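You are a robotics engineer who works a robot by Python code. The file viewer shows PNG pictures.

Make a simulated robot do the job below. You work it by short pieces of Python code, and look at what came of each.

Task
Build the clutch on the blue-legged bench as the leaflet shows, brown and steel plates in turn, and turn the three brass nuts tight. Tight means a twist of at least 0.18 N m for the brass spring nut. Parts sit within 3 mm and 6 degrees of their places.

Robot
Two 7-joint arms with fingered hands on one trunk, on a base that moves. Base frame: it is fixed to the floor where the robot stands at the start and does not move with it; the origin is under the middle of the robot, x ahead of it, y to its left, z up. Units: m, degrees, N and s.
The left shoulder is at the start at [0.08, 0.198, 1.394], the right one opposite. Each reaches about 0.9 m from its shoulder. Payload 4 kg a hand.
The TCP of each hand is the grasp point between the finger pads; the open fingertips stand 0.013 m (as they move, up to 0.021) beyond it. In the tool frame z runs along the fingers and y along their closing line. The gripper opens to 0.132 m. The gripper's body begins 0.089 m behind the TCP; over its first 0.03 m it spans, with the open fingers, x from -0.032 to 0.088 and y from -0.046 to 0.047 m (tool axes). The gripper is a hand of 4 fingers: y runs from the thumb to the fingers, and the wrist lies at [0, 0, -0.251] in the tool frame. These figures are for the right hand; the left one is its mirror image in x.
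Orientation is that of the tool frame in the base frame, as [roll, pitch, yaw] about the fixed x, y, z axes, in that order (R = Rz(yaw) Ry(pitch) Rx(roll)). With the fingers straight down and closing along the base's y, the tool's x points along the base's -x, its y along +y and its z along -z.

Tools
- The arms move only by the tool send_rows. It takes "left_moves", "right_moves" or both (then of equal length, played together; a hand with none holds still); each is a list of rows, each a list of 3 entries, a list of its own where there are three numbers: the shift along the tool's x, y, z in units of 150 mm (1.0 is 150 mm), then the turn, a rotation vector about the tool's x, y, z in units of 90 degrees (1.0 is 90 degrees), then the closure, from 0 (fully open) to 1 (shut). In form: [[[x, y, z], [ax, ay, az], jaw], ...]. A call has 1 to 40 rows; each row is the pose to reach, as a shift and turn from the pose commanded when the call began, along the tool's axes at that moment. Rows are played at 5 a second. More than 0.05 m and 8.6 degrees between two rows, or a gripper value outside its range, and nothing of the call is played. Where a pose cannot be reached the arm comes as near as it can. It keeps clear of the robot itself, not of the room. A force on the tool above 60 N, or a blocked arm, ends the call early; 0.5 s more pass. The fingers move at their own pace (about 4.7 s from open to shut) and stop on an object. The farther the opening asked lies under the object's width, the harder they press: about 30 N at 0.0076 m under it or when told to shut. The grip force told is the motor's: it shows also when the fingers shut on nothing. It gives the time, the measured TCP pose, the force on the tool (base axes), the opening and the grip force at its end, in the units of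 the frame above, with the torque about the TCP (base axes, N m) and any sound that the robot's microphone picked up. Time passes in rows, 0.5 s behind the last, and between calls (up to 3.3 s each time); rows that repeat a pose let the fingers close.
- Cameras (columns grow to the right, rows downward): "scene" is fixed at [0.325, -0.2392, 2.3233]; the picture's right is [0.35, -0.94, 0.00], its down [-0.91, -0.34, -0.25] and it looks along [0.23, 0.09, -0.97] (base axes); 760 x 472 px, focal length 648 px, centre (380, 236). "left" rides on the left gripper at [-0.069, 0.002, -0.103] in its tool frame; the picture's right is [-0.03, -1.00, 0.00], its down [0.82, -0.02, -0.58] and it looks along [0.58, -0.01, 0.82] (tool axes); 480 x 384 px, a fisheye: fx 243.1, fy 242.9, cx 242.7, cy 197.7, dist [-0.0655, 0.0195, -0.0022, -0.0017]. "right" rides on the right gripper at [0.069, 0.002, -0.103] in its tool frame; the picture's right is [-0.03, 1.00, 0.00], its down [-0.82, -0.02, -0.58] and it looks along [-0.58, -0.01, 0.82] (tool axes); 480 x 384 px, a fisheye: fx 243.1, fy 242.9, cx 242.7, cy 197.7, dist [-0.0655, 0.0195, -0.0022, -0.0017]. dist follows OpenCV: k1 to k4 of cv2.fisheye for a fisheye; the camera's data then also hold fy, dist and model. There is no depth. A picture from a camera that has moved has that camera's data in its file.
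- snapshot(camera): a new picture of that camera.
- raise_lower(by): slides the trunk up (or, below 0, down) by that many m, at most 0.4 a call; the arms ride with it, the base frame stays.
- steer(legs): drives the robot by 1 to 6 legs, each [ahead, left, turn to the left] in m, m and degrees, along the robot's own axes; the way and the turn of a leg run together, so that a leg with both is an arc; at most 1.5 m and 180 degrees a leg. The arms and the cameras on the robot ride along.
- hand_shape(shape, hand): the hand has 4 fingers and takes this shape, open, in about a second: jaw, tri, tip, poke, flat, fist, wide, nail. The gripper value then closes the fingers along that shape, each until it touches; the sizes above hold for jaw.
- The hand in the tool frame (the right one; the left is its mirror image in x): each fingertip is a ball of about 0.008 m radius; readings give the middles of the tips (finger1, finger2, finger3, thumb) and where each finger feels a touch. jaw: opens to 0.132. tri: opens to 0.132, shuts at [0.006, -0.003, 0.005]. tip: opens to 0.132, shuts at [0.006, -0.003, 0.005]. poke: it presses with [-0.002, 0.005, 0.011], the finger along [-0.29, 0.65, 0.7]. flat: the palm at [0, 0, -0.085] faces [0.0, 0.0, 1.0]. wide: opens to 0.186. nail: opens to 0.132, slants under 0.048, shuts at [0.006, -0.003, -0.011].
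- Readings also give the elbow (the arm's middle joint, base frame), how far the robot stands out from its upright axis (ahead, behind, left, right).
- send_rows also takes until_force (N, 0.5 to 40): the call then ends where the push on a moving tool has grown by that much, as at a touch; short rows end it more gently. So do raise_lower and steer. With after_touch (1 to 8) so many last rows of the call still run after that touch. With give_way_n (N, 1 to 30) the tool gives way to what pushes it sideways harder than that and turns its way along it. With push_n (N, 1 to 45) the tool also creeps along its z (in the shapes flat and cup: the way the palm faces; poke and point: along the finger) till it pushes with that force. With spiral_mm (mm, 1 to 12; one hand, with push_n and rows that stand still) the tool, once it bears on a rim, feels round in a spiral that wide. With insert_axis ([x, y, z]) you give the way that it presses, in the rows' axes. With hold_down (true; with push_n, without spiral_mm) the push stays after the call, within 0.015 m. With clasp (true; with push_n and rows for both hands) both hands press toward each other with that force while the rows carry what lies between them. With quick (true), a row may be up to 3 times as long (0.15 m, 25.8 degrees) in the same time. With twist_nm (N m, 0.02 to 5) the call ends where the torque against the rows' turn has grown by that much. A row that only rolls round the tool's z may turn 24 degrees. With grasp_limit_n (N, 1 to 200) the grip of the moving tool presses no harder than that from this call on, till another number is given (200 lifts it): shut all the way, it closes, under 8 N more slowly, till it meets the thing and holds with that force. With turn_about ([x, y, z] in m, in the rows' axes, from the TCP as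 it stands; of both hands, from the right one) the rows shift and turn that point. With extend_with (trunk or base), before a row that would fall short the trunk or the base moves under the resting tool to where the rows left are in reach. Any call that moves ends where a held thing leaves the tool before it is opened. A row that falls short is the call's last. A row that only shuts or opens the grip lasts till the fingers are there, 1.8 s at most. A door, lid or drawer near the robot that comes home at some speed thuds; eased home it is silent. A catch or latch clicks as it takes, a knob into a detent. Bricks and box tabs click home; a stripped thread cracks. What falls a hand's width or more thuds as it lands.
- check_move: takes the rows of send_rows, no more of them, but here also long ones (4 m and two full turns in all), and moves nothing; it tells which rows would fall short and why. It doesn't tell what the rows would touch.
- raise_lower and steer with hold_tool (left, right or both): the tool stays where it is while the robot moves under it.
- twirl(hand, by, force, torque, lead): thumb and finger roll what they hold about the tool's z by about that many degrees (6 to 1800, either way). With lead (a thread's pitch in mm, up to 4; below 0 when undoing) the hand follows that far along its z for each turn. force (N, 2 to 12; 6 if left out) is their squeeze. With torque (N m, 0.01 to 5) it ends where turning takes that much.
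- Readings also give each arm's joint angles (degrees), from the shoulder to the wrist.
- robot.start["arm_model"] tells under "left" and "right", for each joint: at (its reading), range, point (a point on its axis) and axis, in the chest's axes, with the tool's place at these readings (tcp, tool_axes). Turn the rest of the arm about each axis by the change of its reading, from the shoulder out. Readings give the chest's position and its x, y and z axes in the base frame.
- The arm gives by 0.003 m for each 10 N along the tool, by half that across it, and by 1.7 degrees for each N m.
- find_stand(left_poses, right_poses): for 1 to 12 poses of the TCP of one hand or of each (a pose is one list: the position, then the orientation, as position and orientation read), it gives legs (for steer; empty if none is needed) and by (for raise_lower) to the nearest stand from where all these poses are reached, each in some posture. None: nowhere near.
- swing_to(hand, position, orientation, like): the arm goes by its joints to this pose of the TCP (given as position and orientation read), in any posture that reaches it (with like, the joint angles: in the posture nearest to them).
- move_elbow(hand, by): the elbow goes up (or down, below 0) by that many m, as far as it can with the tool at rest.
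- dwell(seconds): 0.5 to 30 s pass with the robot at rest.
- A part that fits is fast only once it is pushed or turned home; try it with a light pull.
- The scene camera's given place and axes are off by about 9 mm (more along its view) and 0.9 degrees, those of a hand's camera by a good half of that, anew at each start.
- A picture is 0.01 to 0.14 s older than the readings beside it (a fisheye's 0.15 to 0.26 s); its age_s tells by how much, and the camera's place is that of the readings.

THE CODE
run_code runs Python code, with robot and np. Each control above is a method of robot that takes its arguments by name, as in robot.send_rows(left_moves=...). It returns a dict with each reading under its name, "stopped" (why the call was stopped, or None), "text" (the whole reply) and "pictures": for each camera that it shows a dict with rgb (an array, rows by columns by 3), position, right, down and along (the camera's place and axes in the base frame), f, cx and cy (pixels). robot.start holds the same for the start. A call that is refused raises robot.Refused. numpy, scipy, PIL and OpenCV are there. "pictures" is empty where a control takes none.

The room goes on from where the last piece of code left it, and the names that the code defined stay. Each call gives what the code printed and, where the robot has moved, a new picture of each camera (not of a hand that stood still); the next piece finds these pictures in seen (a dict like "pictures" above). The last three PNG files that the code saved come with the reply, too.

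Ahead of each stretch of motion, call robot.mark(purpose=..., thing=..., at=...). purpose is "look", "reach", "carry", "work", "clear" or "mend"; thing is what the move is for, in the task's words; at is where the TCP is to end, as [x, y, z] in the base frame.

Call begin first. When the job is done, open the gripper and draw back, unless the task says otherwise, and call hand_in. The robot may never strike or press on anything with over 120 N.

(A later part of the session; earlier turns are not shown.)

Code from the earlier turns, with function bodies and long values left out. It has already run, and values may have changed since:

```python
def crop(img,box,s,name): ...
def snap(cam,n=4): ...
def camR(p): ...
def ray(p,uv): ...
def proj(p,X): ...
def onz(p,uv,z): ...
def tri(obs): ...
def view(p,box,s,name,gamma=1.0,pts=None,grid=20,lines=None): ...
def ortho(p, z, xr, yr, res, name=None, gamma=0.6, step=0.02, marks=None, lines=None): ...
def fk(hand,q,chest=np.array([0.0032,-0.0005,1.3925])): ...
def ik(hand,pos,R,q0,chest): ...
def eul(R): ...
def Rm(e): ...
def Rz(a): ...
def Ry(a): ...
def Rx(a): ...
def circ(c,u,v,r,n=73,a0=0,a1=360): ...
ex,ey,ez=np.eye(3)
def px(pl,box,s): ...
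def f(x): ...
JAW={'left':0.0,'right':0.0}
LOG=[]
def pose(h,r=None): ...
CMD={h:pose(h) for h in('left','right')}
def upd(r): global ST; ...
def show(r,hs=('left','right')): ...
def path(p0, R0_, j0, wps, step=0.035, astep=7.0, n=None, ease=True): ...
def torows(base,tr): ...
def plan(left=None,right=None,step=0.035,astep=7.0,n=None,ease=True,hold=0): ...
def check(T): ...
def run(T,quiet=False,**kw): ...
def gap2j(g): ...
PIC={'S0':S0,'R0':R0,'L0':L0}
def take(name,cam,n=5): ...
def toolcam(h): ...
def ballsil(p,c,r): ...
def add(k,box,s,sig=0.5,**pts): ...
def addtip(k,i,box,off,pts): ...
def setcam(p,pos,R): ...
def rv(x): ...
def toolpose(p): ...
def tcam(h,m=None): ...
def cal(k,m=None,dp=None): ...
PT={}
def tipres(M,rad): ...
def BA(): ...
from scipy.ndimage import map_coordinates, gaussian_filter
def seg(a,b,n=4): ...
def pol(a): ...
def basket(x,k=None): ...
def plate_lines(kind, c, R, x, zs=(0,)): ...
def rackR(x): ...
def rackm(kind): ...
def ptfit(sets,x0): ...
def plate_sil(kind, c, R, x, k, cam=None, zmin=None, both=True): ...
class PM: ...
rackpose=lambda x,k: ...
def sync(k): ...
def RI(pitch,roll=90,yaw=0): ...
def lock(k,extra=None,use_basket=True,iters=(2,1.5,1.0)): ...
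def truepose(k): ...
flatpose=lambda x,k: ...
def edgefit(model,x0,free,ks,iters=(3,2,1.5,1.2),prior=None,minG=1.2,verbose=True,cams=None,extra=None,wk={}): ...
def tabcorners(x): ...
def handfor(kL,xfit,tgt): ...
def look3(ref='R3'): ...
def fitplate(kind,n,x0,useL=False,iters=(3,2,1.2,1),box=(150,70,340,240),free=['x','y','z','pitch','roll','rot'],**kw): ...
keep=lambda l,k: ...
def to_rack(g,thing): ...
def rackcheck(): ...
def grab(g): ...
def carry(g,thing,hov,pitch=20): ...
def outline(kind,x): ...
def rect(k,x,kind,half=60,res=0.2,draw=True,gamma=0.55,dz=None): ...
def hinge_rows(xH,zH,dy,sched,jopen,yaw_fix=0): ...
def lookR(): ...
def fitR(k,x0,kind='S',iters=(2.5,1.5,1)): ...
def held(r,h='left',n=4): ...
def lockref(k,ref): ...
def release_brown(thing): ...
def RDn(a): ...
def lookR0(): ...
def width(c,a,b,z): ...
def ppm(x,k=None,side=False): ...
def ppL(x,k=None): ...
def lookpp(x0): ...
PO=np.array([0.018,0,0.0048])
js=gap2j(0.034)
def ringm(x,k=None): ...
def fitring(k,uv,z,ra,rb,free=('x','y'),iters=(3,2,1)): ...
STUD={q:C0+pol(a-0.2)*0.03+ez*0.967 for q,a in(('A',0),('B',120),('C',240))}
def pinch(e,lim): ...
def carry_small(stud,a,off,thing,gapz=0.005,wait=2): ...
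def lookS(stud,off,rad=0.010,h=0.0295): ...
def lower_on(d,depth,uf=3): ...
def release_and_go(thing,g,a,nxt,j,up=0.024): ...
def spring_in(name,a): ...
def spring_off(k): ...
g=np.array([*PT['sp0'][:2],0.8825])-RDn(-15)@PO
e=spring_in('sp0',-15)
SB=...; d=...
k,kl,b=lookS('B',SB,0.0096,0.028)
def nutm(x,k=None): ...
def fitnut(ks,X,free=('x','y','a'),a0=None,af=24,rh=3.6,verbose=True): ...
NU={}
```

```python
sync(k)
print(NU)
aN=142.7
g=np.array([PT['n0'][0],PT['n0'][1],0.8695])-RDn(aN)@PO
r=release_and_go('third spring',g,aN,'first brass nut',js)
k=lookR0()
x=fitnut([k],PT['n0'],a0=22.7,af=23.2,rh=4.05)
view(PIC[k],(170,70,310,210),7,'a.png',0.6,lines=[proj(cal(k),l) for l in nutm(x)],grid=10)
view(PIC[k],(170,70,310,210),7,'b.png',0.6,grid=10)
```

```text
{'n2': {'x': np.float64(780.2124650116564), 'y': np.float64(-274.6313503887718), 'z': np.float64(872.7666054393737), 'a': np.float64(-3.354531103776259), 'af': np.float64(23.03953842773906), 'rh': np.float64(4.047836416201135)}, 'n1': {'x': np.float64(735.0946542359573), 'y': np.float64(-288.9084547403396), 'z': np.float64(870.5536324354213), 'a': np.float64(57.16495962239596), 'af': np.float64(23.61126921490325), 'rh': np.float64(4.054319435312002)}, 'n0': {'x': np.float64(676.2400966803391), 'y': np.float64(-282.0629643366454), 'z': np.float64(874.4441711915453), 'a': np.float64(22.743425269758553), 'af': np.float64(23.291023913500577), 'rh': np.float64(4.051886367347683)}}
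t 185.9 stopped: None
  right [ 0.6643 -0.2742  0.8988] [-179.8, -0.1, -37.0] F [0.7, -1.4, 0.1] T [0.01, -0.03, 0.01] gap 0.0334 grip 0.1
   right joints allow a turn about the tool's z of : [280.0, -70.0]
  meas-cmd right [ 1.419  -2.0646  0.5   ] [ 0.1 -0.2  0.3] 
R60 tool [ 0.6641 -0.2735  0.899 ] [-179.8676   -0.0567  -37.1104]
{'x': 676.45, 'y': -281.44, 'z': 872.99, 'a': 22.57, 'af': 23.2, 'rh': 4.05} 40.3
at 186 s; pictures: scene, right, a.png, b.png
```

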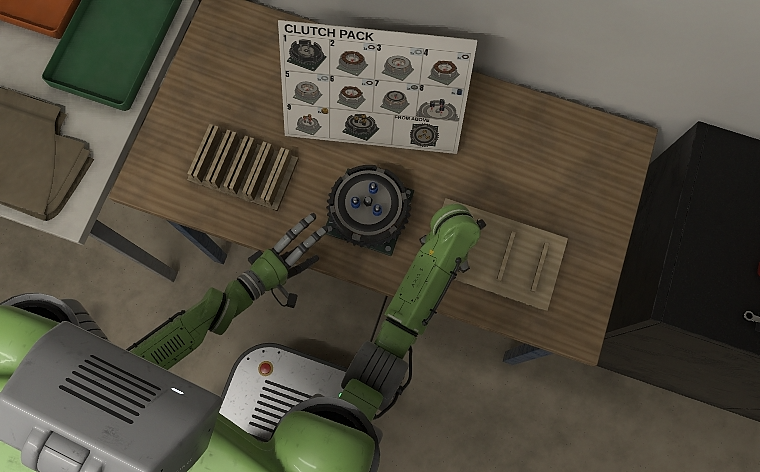

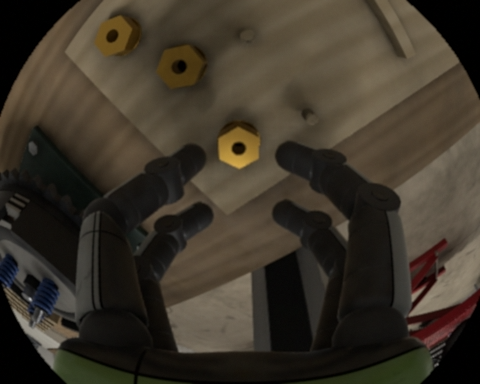

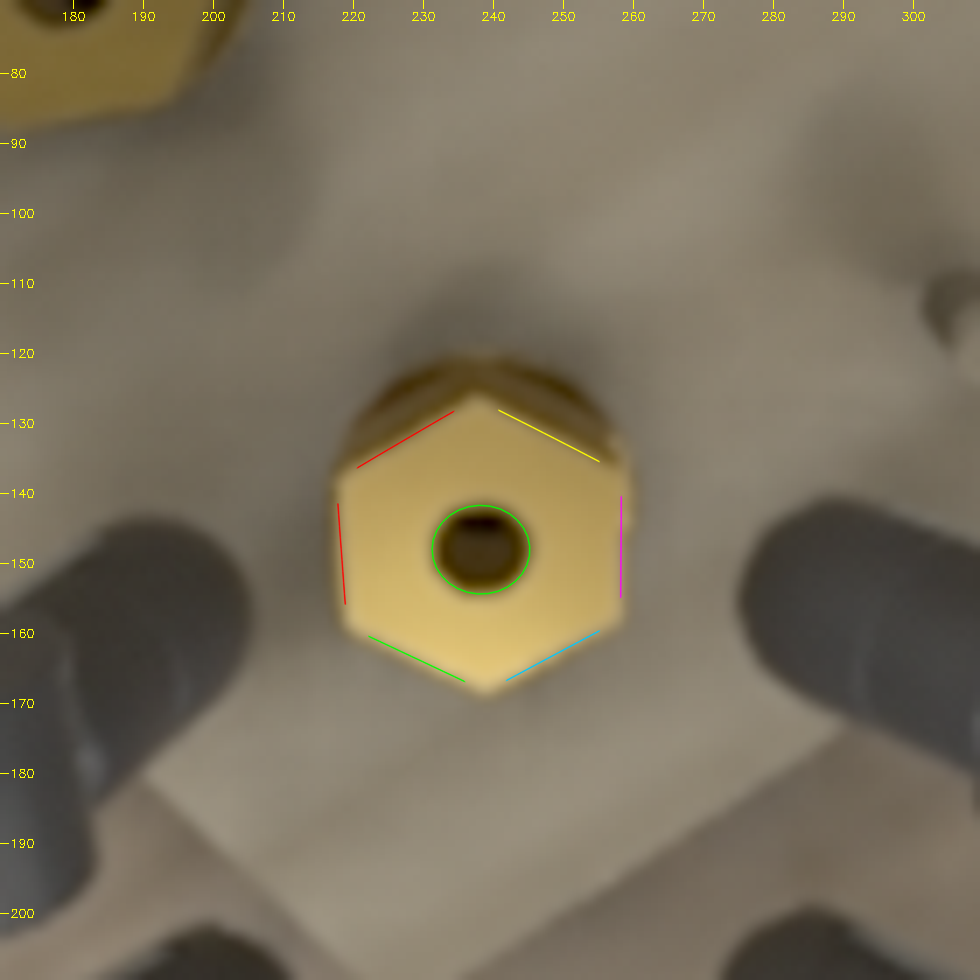

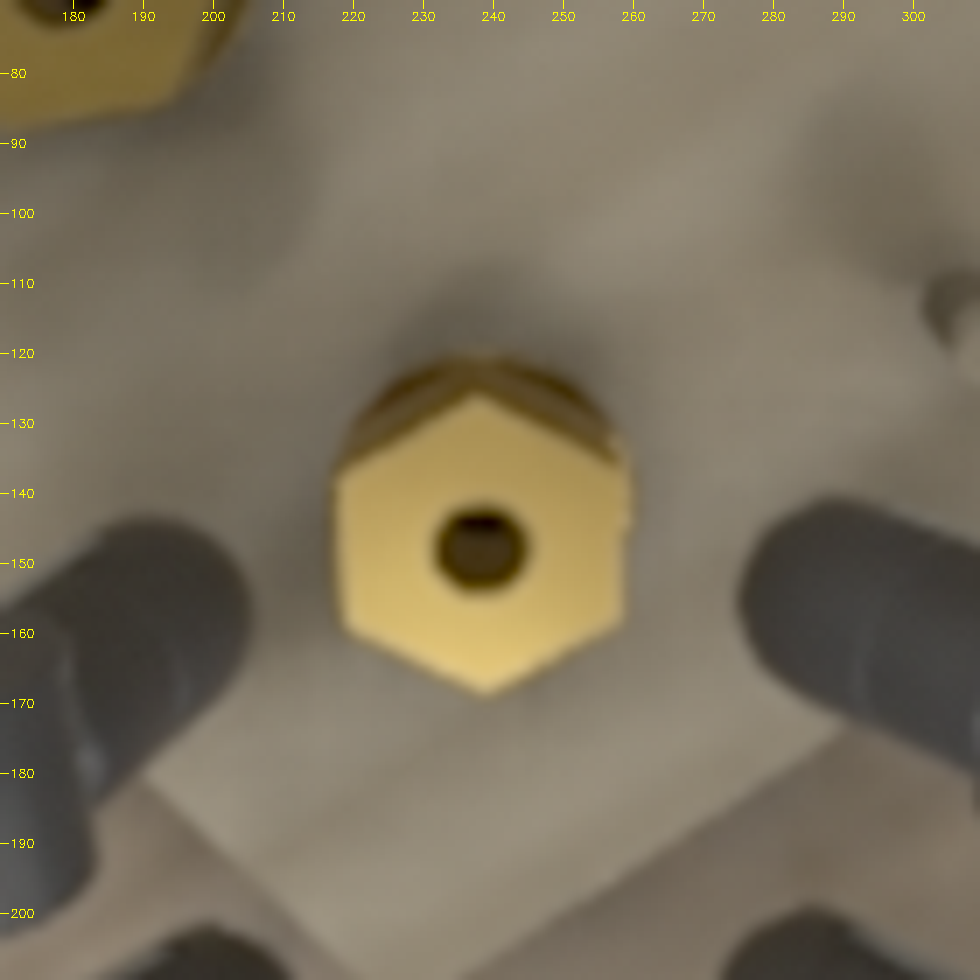

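```python
Xn=np.array([x['x'],x['y'],x['z']])/1000
g=np.array([Xn[0],Xn[1],0.8693])-RDn(aN)@PO
robot.mark(purpose='reach',thing='first brass nut',at=g.tolist())
g1=g+[-0.0005,0.0007,0]
r=run({'right':[(g1+[0,0,z],RDn(aN),js) for z in(0.018,0.011,0.005,0.0015,0)]},until_force=4)
k=lookR0()
x=fitnut(['R60',k],Xn,free=('x','y','z','a','af'),a0=22.7,af=23.2,rh=4.05)
x=fitnut([k],Xn,a0=22.7,af=23.2,rh=4.05)
P_,R_=truepose(k);Xn=np.array([x['x'],x['y'],x['z']])/1000
print('nut top in tool',R_.T@(Xn-P_)*1000, r['right_fingertips'])
view(PIC[k],(170,90,310,230),7,'a.png',0.6,lines=[proj(cal(k),l) for l in nutm(x)],grid=10)
view(PIC[k],(60,0,220,120),7,'b.png',0.6,grid=10)
```

```text
t 187.6 stopped: None
  right [ 0.6635 -0.2717  0.8745] [-179.8, -0.1, -37.1] F [0.1, 0.4, 0.5] T [-0.07, 0.0, 0.02] gap 0.0334 grip 0.0
   right_touch : [[0.017, 0.0245, 0.0147], None, None, None]
   right joints allow a turn about the tool's z of : [280.0, -70.0]
  meas-cmd right [ 1.8701 -1.8714  0.4   ] [ 0.1 -0.2  0.2] 
R61 tool [ 0.6626 -0.2709  0.875 ] [-179.8962   -0.0471  -37.1051]
{'x': 674.26, 'y': -280.0, 'z': 866.63, 'a': 22.09, 'af': 24.77, 'rh': 4.05} 89.6
{'x': 676.64, 'y': -282.22, 'z': 872.99, 'a': 22.15, 'af': 23.2, 'rh': 4.05} 51.3
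nut top in tool [18.0176  0.5137  1.9945] [[0.0175, 0.0257, 0.0062], [-0.0179, 0.0251, 0.0057], [-0.018, -0.0253, 0.0054], [0.0193, -0.0246, 0.0053]]
at 188 s; pictures: scene, right, a.png, b.png
```

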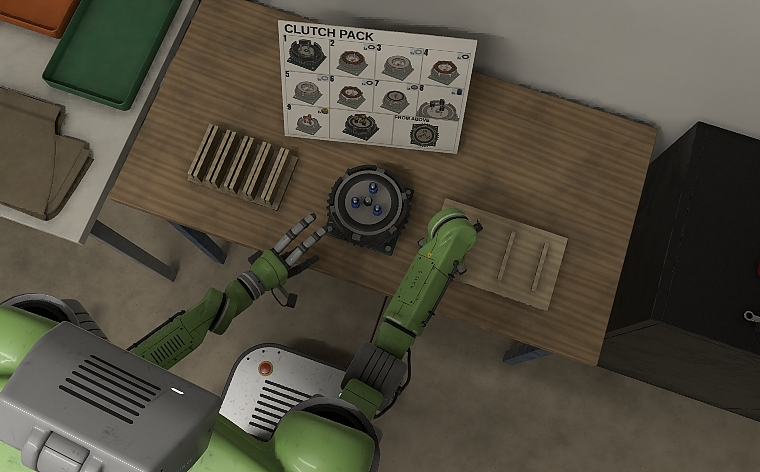

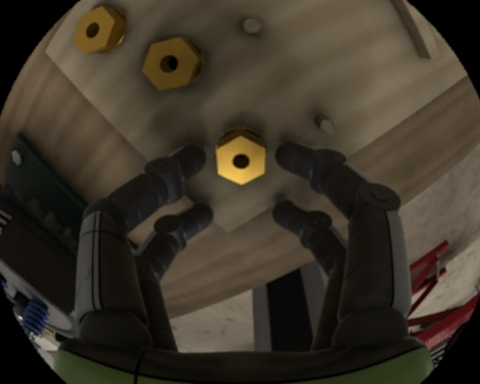

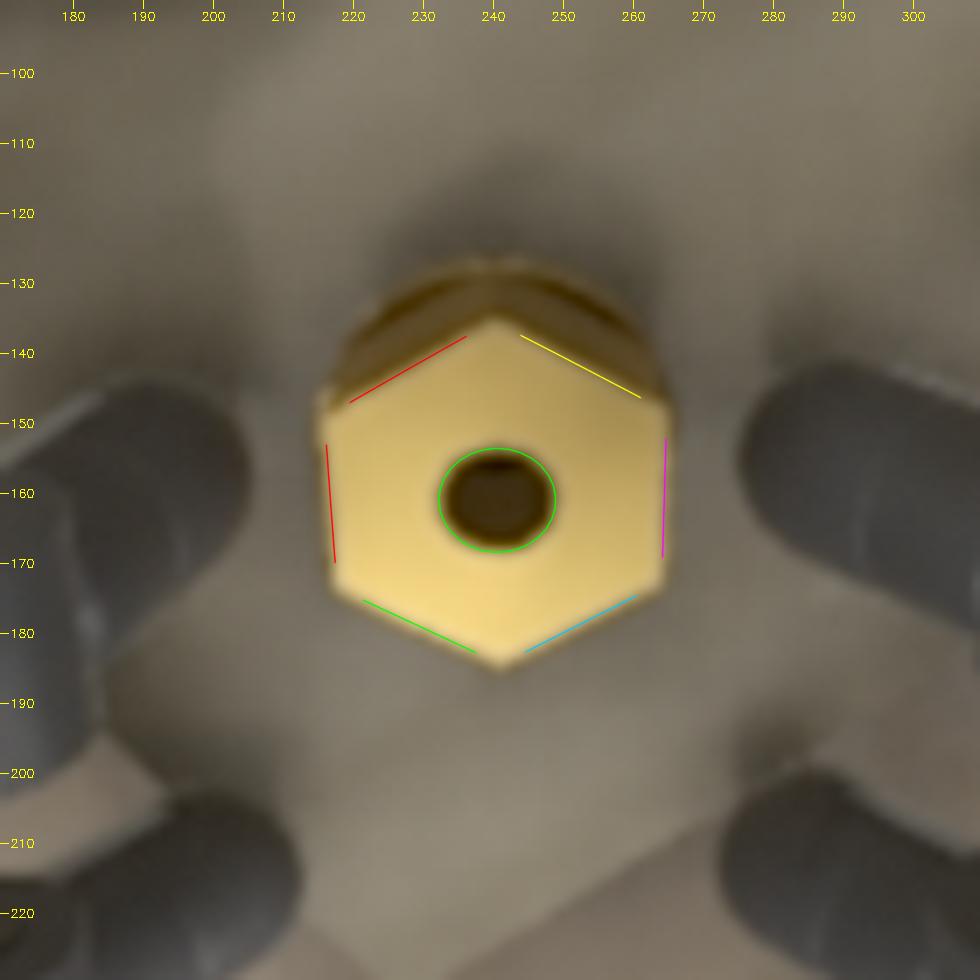

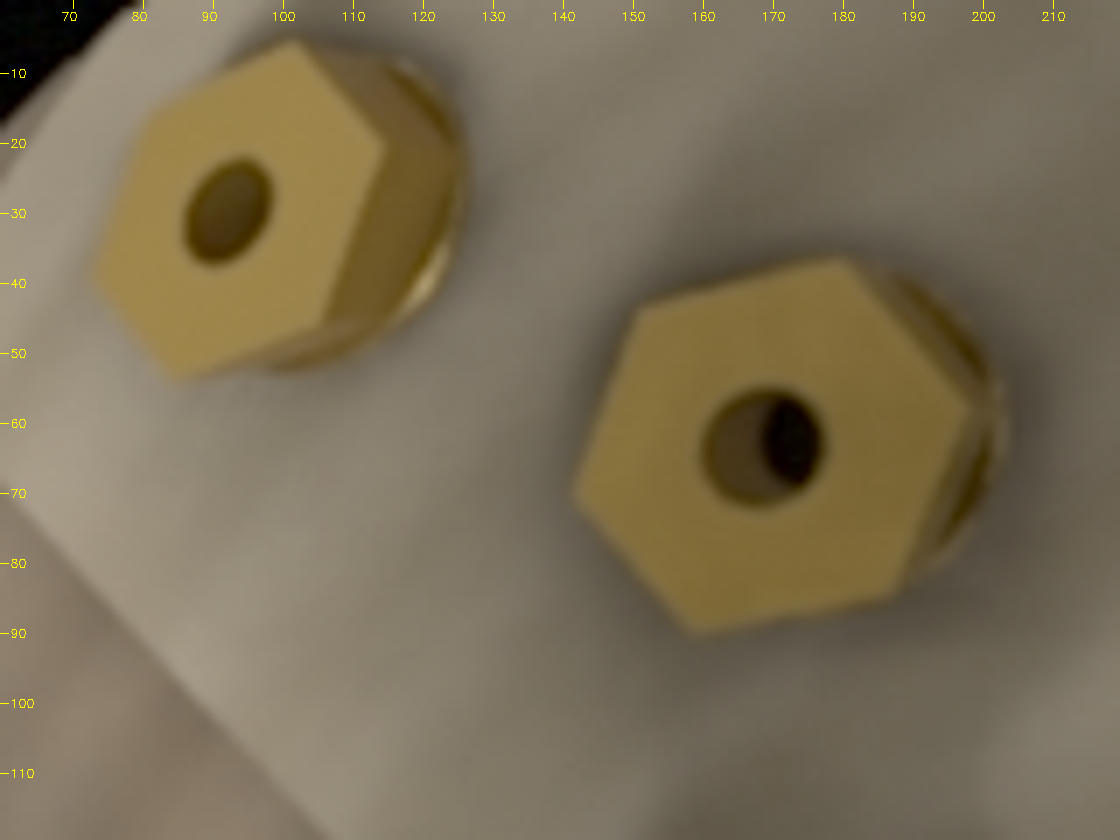

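```python
def nutm2(x,k=None):
    c=np.array([x['x'],x['y'],x['z']]);cp=cal(k)['position']*1000
    az=np.degrees(np.arctan2(cp[1]-c[1],cp[0]-c[0]))
    arc=np.array([[c[0],c[1],x['zb']]+pol(az+t)*x['rf'] for t in np.linspace(-60,60,30)])/1000
    return nutm(x)+[arc]
L=[]
for nm,a0,X in(('n0',22.2,Xn),('n1',57,PT['n1']),('n2',-3.3,PT['n2'])):
    x0=fitnut([k],X,a0=a0,af=23.2,rh=4.05,verbose=False)
    for z0 in(870,872,874):
        cp=cal(k)['position']*1000;c=np.array([x0['x'],x0['y'],x0['z']]);s=(z0-cp[2])/(c[2]-cp[2]);c=cp+s*(c-cp)
        xx=edgefit(nutm2,dict(x=c[0],y=c[1],z=z0,a=x0['a'],af=23.2*s,rh=4.05,zb=860,rf=13.8),['x','y','z','a','af','rh','rf'],[k],iters=(2,1.5,1,1),verbose=False)
        print(nm,{q:round(float(v),2) for q,v in xx.items()})
        if z0==872: L+=[proj(cal(k),l) for l in nutm2(xx,k)]
view(PIC[k],(60,0,280,200),6,'a.png',0.6,lines=L,grid=10)
```

```text
n0 {'x': 675.26, 'y': -281.07, 'z': 869.38, 'a': 22.19, 'af': 24.17, 'rh': 4.13, 'zb': 860.0, 'rf': 14.26}
n0 {'x': 675.26, 'y': -281.07, 'z': 869.39, 'a': 22.19, 'af': 24.18, 'rh': 4.13, 'zb': 860.0, 'rf': 14.26}
n0 {'x': 678.61, 'y': -283.84, 'z': 878.15, 'a': 22.23, 'af': 22.24, 'rh': 3.8, 'zb': 860.0, 'rf': 11.17}
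n1 {'x': 735.14, 'y': -288.59, 'z': 871.51, 'a': 56.72, 'af': 23.56, 'rh': 4.19, 'zb': 860.0, 'rf': 13.26}
n1 {'x': 735.15, 'y': -288.57, 'z': 871.43, 'a': 56.75, 'af': 23.58, 'rh': 4.19, 'zb': 860.0, 'rf': 13.28}
n1 {'x': 735.07, 'y': -288.7, 'z': 871.94, 'a': 56.66, 'af': 23.46, 'rh': 4.17, 'zb': 860.0, 'rf': 13.14}
n2 {'x': 781.35, 'y': -274.16, 'z': 871.35, 'a': -4.72, 'af': 23.53, 'rh': 4.15, 'zb': 860.0, 'rf': 13.35}
n2 {'x': 781.35, 'y': -274.16, 'z': 871.36, 'a': -4.71, 'af': 23.53, 'rh': 4.16, 'zb': 860.0, 'rf': 13.35}
n2 {'x': 778.7, 'y': -275.9, 'z': 875.8, 'a': -4.66, 'af': 22.56, 'rh': 3.98, 'zb': 860.0, 'rf': 11.98}
at 188 s; pictures: a.png
```

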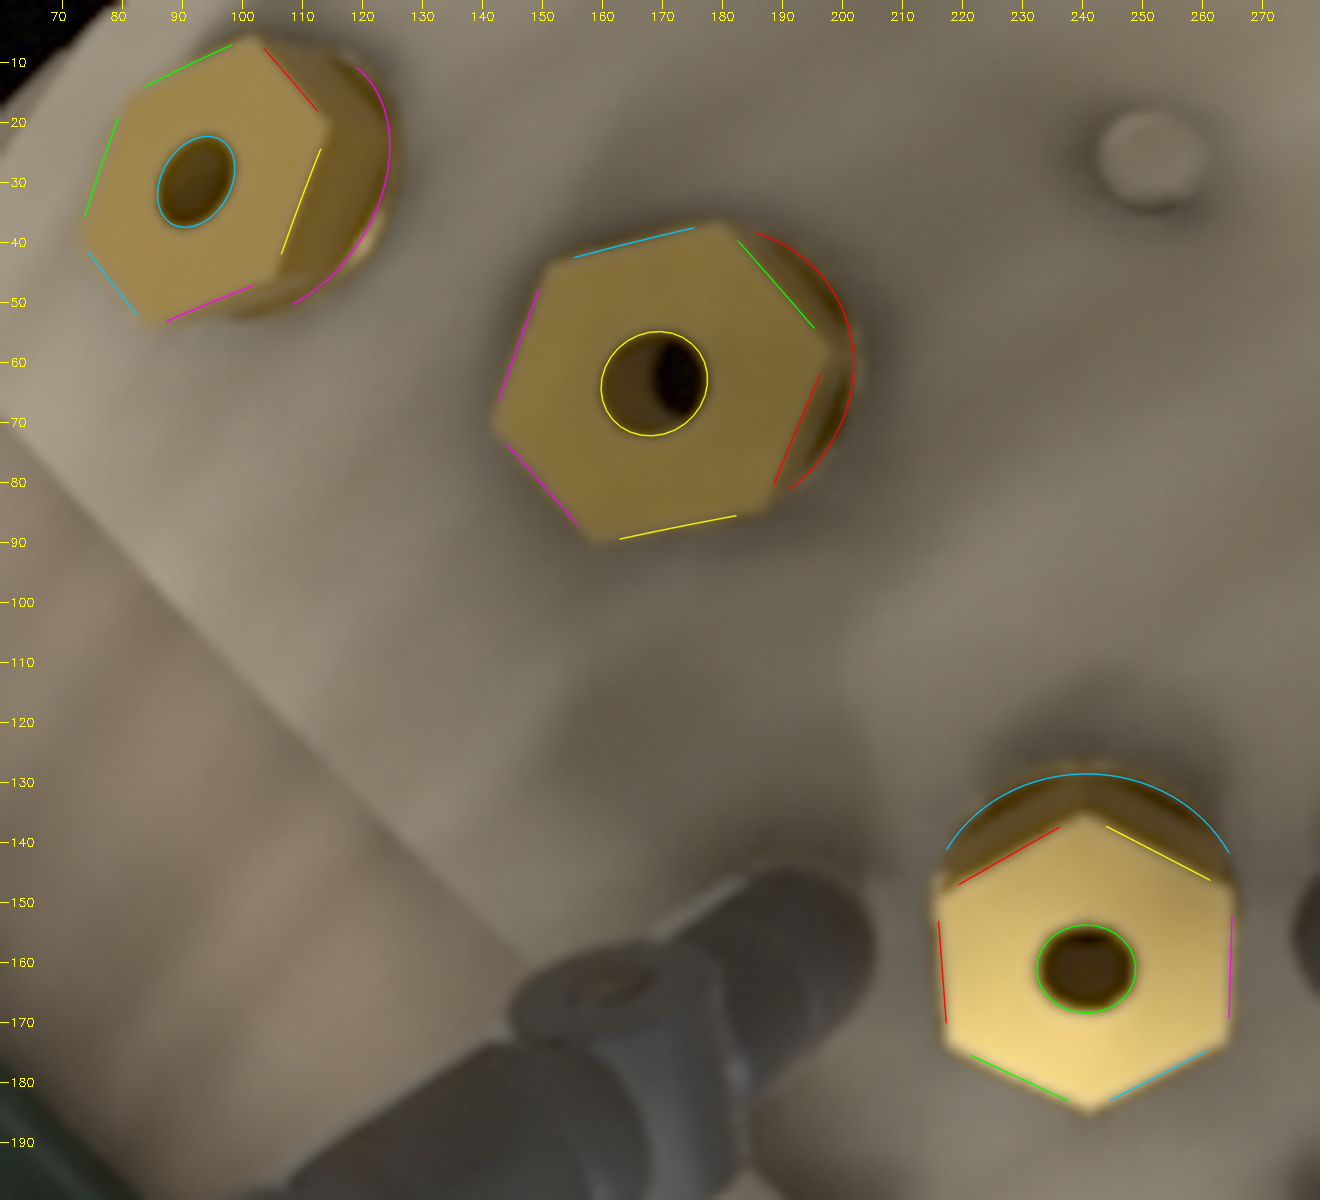

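```python
r=pinch([-0.0004,0.0004],10)
k=lookR0()
P_,R_=truepose(k)
x=fitnut([k],np.array([Xn[0],Xn[1],0.8722]),a0=22.7,af=23.5,rh=4.1)
Xn=np.array([x['x'],x['y'],x['z']])/1000
print('nut top in tool',R_.T@(Xn-P_)*1000, r['right_fingertips'])
view(PIC[k],(170,90,310,230),7,'a.png',0.6,lines=[proj(cal(k),l) for l in nutm(x)],grid=10)
```

```text
t 189.8 stopped: None
  right [ 0.6634 -0.2715  0.8744] [-179.8, -0.1, -37.0] F [-0.1, 0.5, 0.0] T [0.02, 0.01, 0.02] gap 0.0112 grip 9.9
   left_mean force : [-0.03, 0.13, -0.17]
   right_mean force : [0.27, -0.23, -0.49]
   right_touch : [[0.019, 0.0106, 0.0056], None, None, [0.0185, -0.0118, 0.0048]]
   right joints allow a turn about the tool's z of : [280.0, -70.0]
  meas-cmd right [ 2.3306 -1.5956  0.3   ] [ 0.1 -0.2  0.3] 
R62 tool [ 0.6625 -0.2708  0.8749] [-179.8872   -0.0367  -37.0496]
{'x': 676.58, 'y': -281.31, 'z': 872.2, 'a': 22.04, 'af': 23.5, 'rh': 4.1} 55.1
nut top in tool [17.6328 -0.0867  2.6914] [[0.0179, 0.0173, 0.0053], [-0.018, 0.0051, 0.0046], [-0.0179, -0.0065, 0.0056], [0.0188, -0.0166, 0.0049]]
at 190 s; pictures: scene, right, a.png
```

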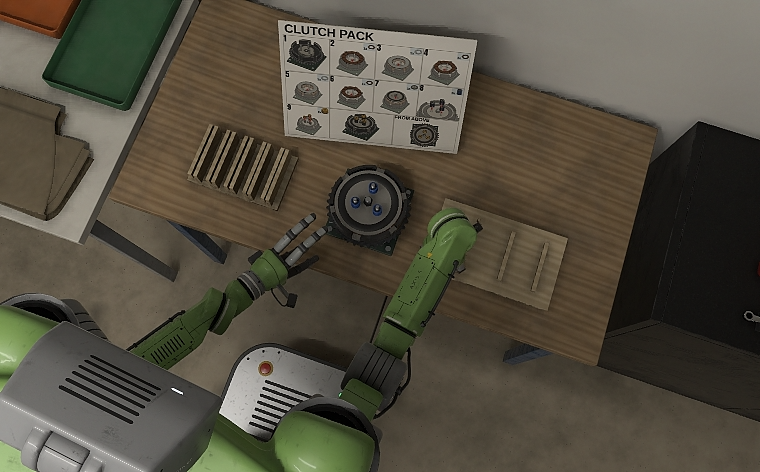

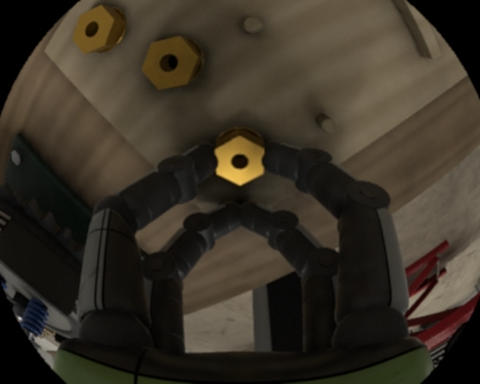

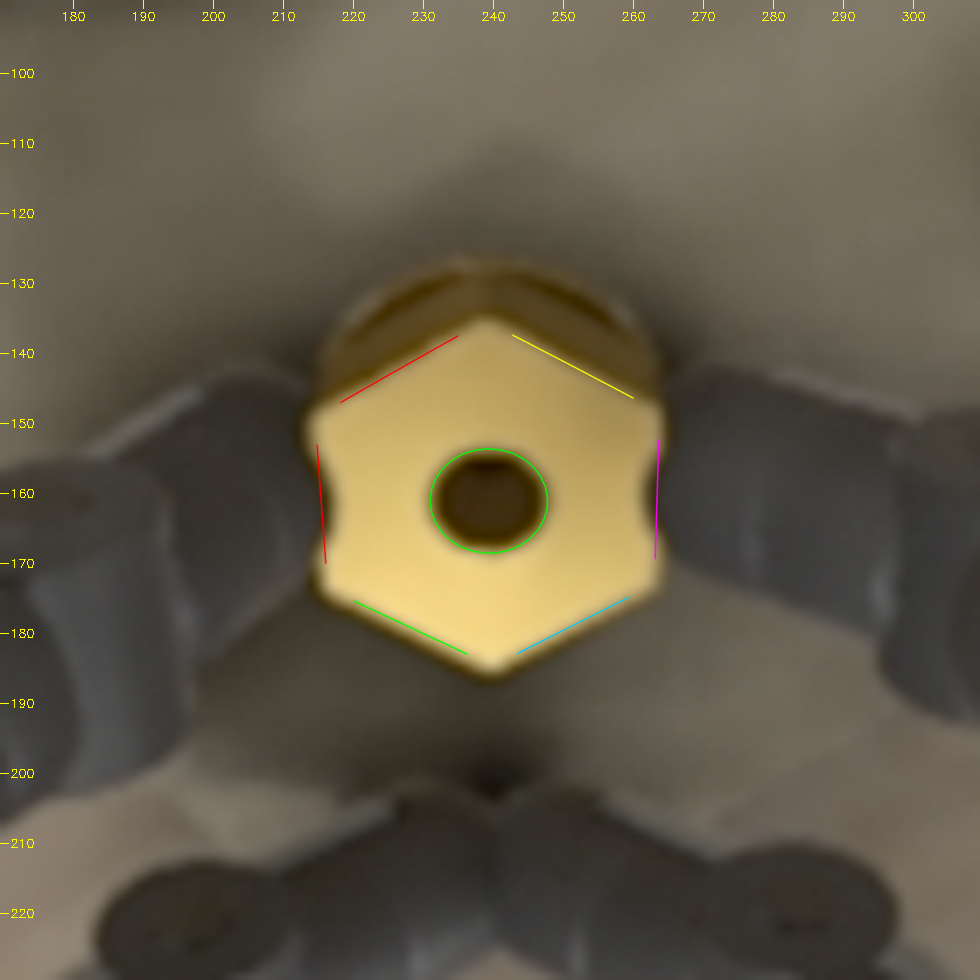

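```python
OFFN=np.array([0.0176,-0.0001,0.0148]);kgrip=k
r=carry_small('B',210,OFFN,'first brass nut',gapz=0.005,wait=0)
k,kl,b=lookS('B',OFFN,0.0137,0.0122)
print(r['right_fingertips'],r['right_joint angles'])
```

```text
t 193.2 stopped: None
  right [ 0.6953 -0.059   0.9886] [179.6, 0.0, 30.0] F [-0.9, 0.9, -1.0] T [-0.01, 0.04, 0.0] gap 0.0109 grip 10.2
   right_touch : [[0.0186, 0.0105, 0.0042], None, None, [0.0185, -0.0123, 0.005]]
   right joints allow a turn about the tool's z of : [350.0, -30.0]
  meas-cmd right [-0.2987  1.1536  1.8   ] [-0.35 -0.2  -0.  ] 
lock R63 [ 0.12 -0.86 -1.59 -0.02 -0.01  0.02]
tool [ 0.6954 -0.0603  0.9872] [179.627    0.0234  30.0363]
lock L63 [-0.15  0.31 -0.2  -0.01  0.03  0.05]
bottom-stud [-0.1327 -0.2596  5.4167]
[[0.0179, 0.0173, 0.0053], [-0.018, 0.0051, 0.0046], [-0.0179, -0.0065, 0.0056], [0.0188, -0.0166, 0.0049]] [-16.9, 0.3, 66.3, 36.9, 132.7, 129.8, -150.2]
at 193 s; pictures: scene, right, a.png, b.png
```

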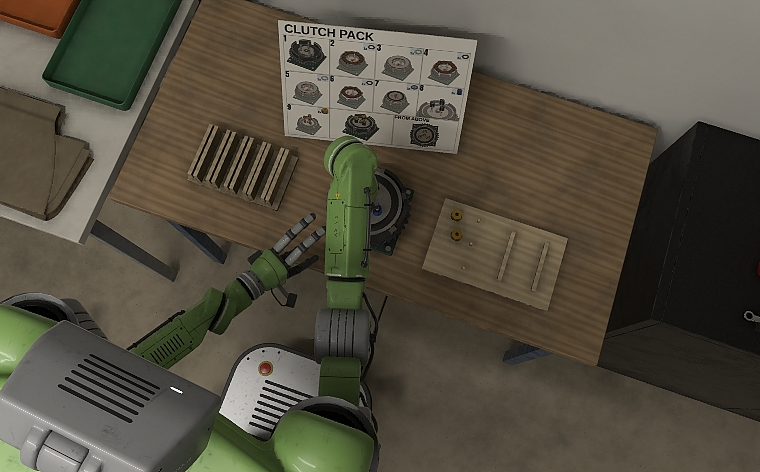

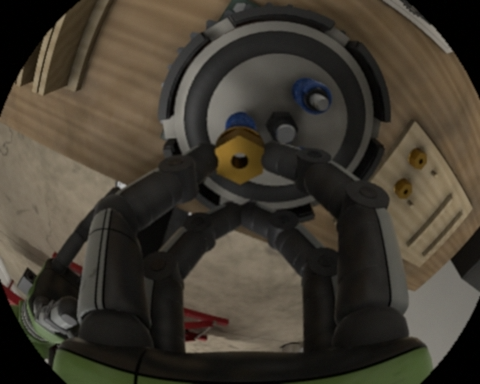

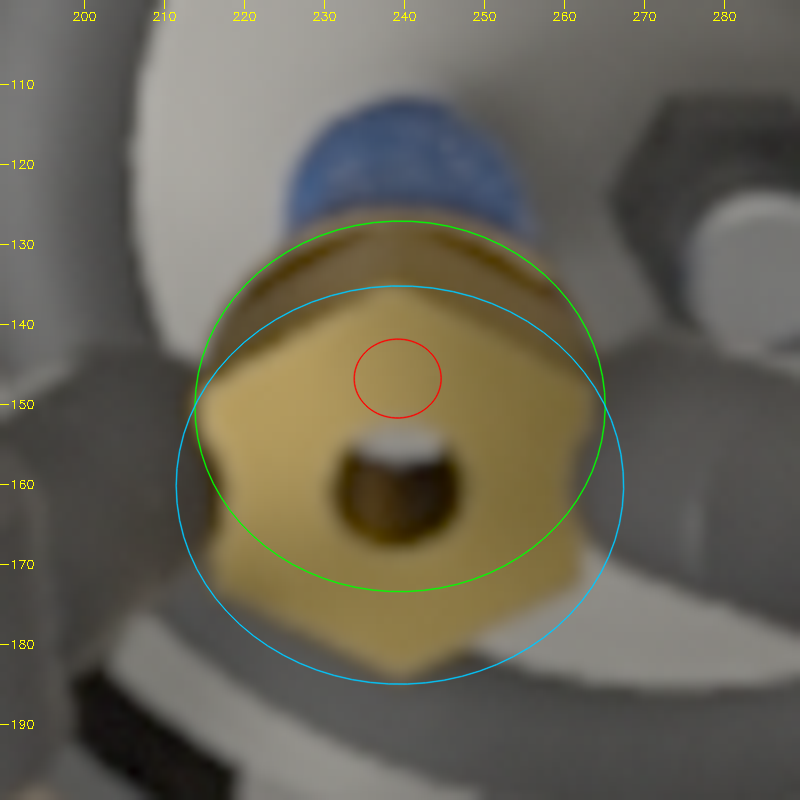

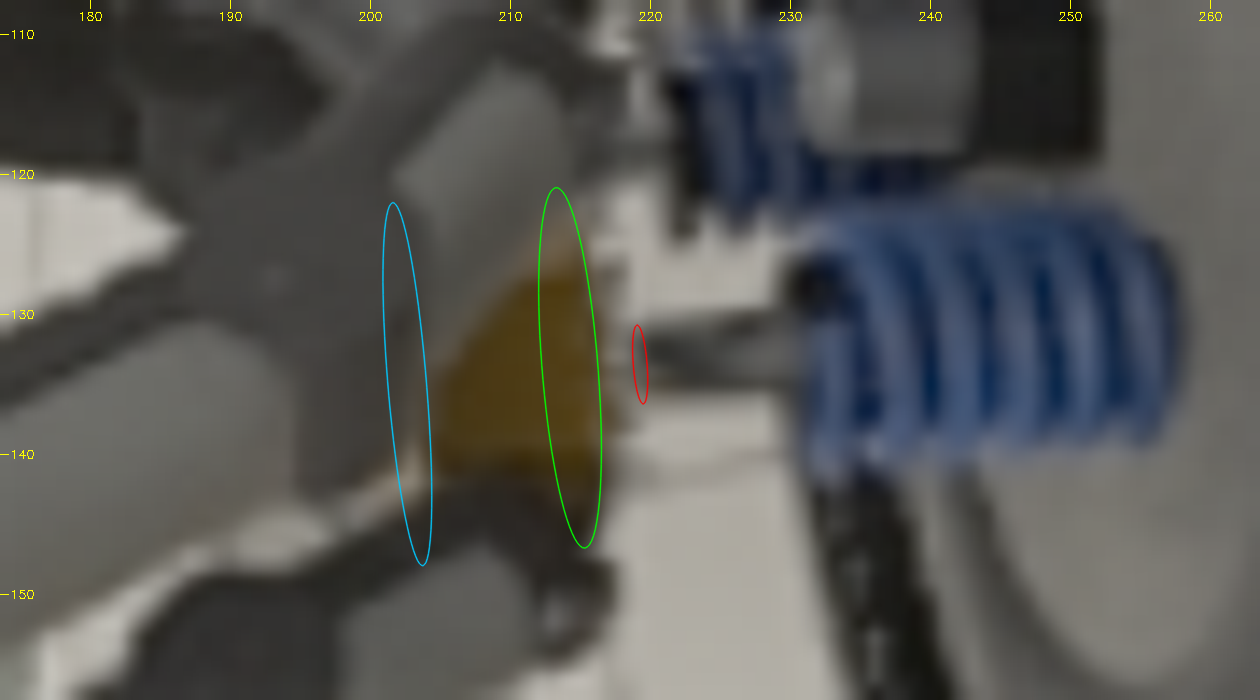

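```python
p_,R_=CMD['right']
robot.mark(purpose='carry',thing='first brass nut',at=(p_-[0,0,0.008]).tolist())
r=run({'right':[(p_-[0,0,z],R_,1) for z in np.arange(0.002,0.0181,0.0016)]},until_force=3)
k,kl,b=lookS('B',OFFN,0.0137,0.0122)
print(r['right_fingertips'])
```

```text
t 195.5 stopped: stopped in row 9 (right hand): the force on the tool changed by as much as was asked; the commanded pose now lies on the row's line, as far along as the tool got
  right [ 0.6945 -0.061   0.9779] [179.7, -0.2, 30.2] F [-1.0, -0.5, 0.7] T [0.0, 0.01, 0.04] gap 0.0106 grip 10.3
   right_touch : [[0.0184, 0.0107, 0.0055], None, None, [0.0199, -0.0116, 0.0054]]
   right joints allow a turn about the tool's z of : [340.0, -30.0]
   stopped in row 9 (right hand) : the force on the tool changed by as much as was asked; the commanded pose now lies on the row's line, as far along as the tool got
  meas-cmd right [0. 0. 0.] [0. 0. 0.] 
lock R64 [ 0.27 -0.14 -1.81  0.01 -0.03 -0.1 ]
tool [ 0.6951 -0.0607  0.9763] [179.6978  -0.1421  30.0844]
lock L64 [-0.04  0.38 -0.35  0.02  0.04  0.02]
bottom-stud [-0.4791 -0.5794 -5.4309]
[[0.0179, 0.0173, 0.0053], [-0.018, 0.0051, 0.0046], [-0.0179, -0.0065, 0.0056], [0.0188, -0.0166, 0.0049]]
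at 195 s; pictures: scene, right, a.png, b.png
```

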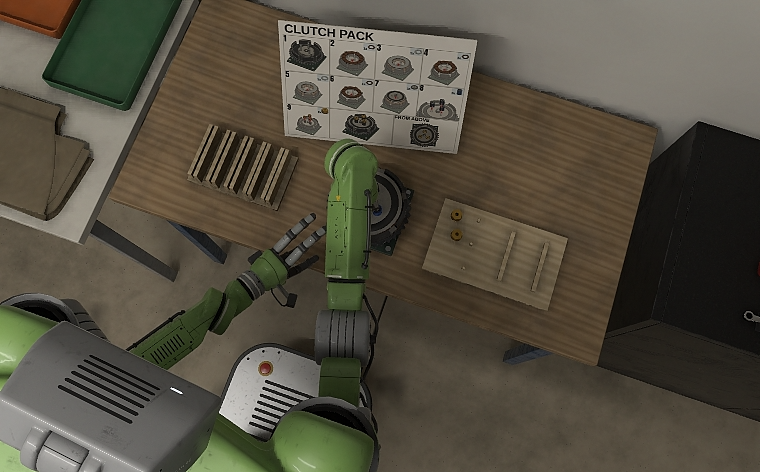

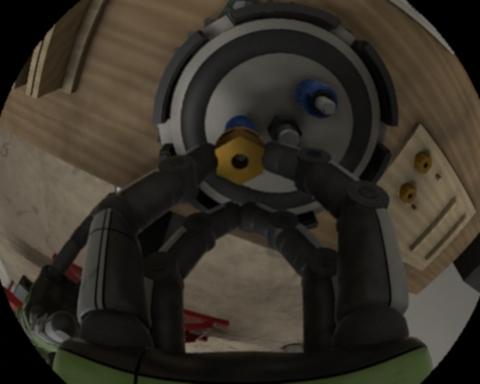

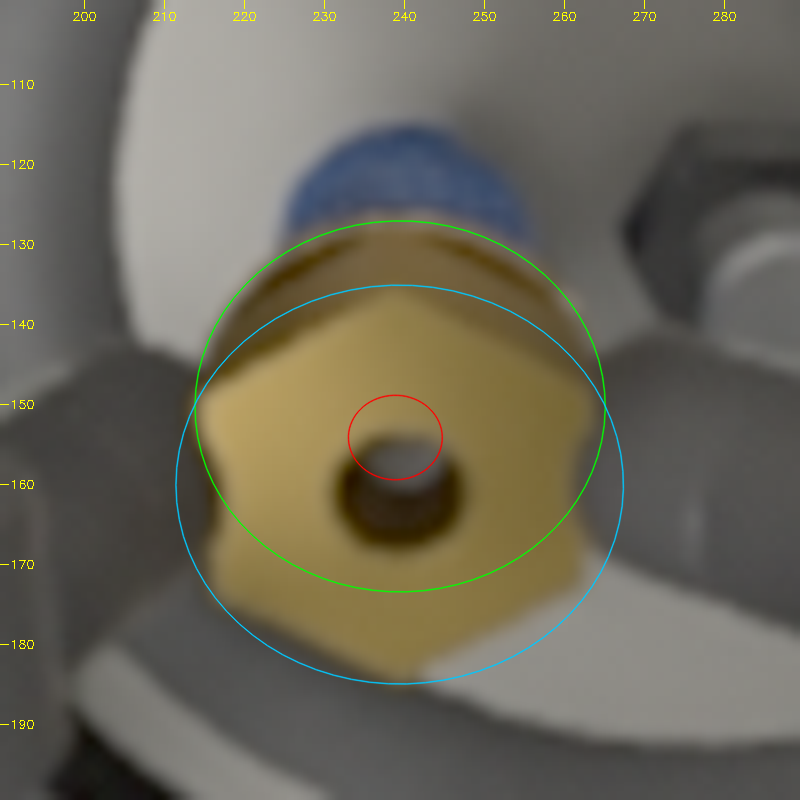

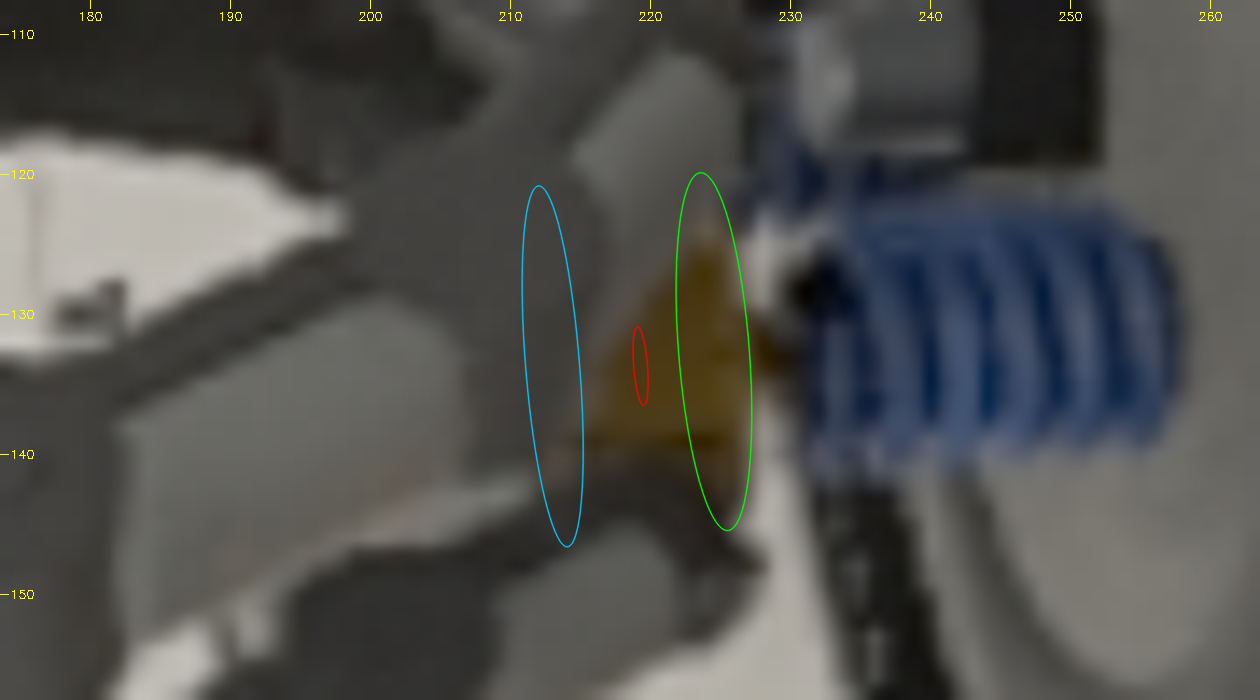

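```python
def nutT(r,off):
    R=pose('right')[1];F=np.array(r['right_ft_force']);T=np.array(r['right_ft_torque'])
    return (T-np.cross(R@off,F))[2]
def turn(off,deg,steps=None,**kw):
    p_,R_=CMD['right']
    angs=steps if steps is not None else np.linspace(0,deg,int(np.ceil(deg/15))+1)[1:]
    rows=[[[0,0,0],[0,0,float(t)/90],1.0] for t in angs]
    r=upd(robot.send_rows(right_moves=rows,turn_about=[float(off[0]),float(off[1]),0.0],**kw));JAW['right']=1
    p,R=pose('right')
    Rn=R_@Rz(deg) if r['stopped'] is None else RDn((eul(R)[2]%360)-180)
    pn=p_+R_@off-Rn@off;pn[2]=p[2];CMD['right']=(pn,Rn)
    show(r,['right']);print('  twist about nut %.3f'%nutT(r,off),'meas-cmd',(p-pn)*1000)
    return r
CMD['right']=(np.array([p_[0],p_[1],0.9765]),RDn(210))
pe=STUD['B']-RDn(30)@OFFN;pe[2]=0.976
robot.mark(purpose='work',thing='first brass nut',at=pe.tolist())
try:
    r=turn(OFFN,180,steps=[6,18]+list(range(33,169,15))+[176,180],push_n=3,twist_nm=0.35)
except robot.Refused as e:
    print('refused',e)
else:
    k,kl,b=lookS('B',OFFN,0.0137,0.0122)
```

```text
refused row 2 steps farther than a row can; nothing moved
at 195 s; pictures: scene
```

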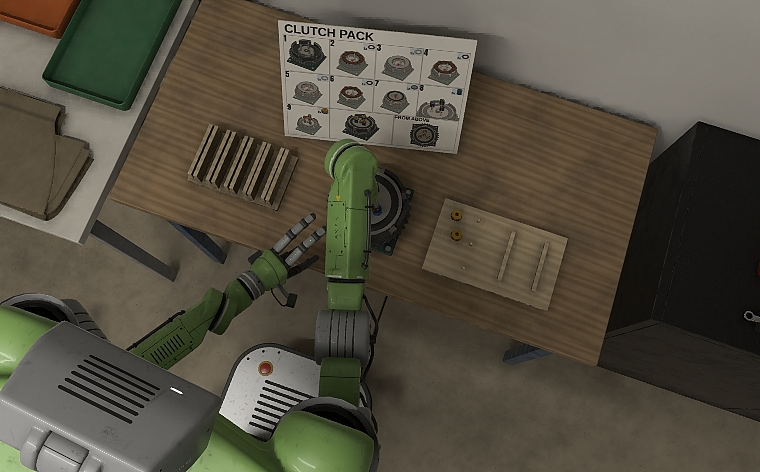

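```python
r=turn(OFFN,180,steps=np.linspace(0,180,23)[1:],push_n=3,twist_nm=0.35)
k,kl,b=lookS('B',OFFN,0.0137,0.0122)
```

```text
t 200.3 stopped: None
  right [ 0.7256 -0.0433  0.976 ] [-179.9, -0.2, -150.1] F [0.4, 0.2, 2.0] T [-0.02, 0.07, 0.03] gap 0.0105 grip 9.9
   right_touch : [[0.0185, 0.0111, 0.0049], None, None, [0.0193, -0.0123, 0.0054]]
   right joints allow a turn about the tool's z of : [150.0, -210.0]
  twist about nut 0.029 meas-cmd [-0.3828 -0.9196  0.    ]
lock R65 [-0.21  0.34  0.01  0.02  0.02 -0.02]
tool [ 0.7251 -0.0421  0.9768] [-179.9038   -0.1136 -150.0673]
lock L65 [-0.33  0.33 -0.13 -0.02  0.01  0.01]
bottom-stud [-0.9529  0.2651 -4.9223]
at 200 s; pictures: scene, right, a.png, b.png
```

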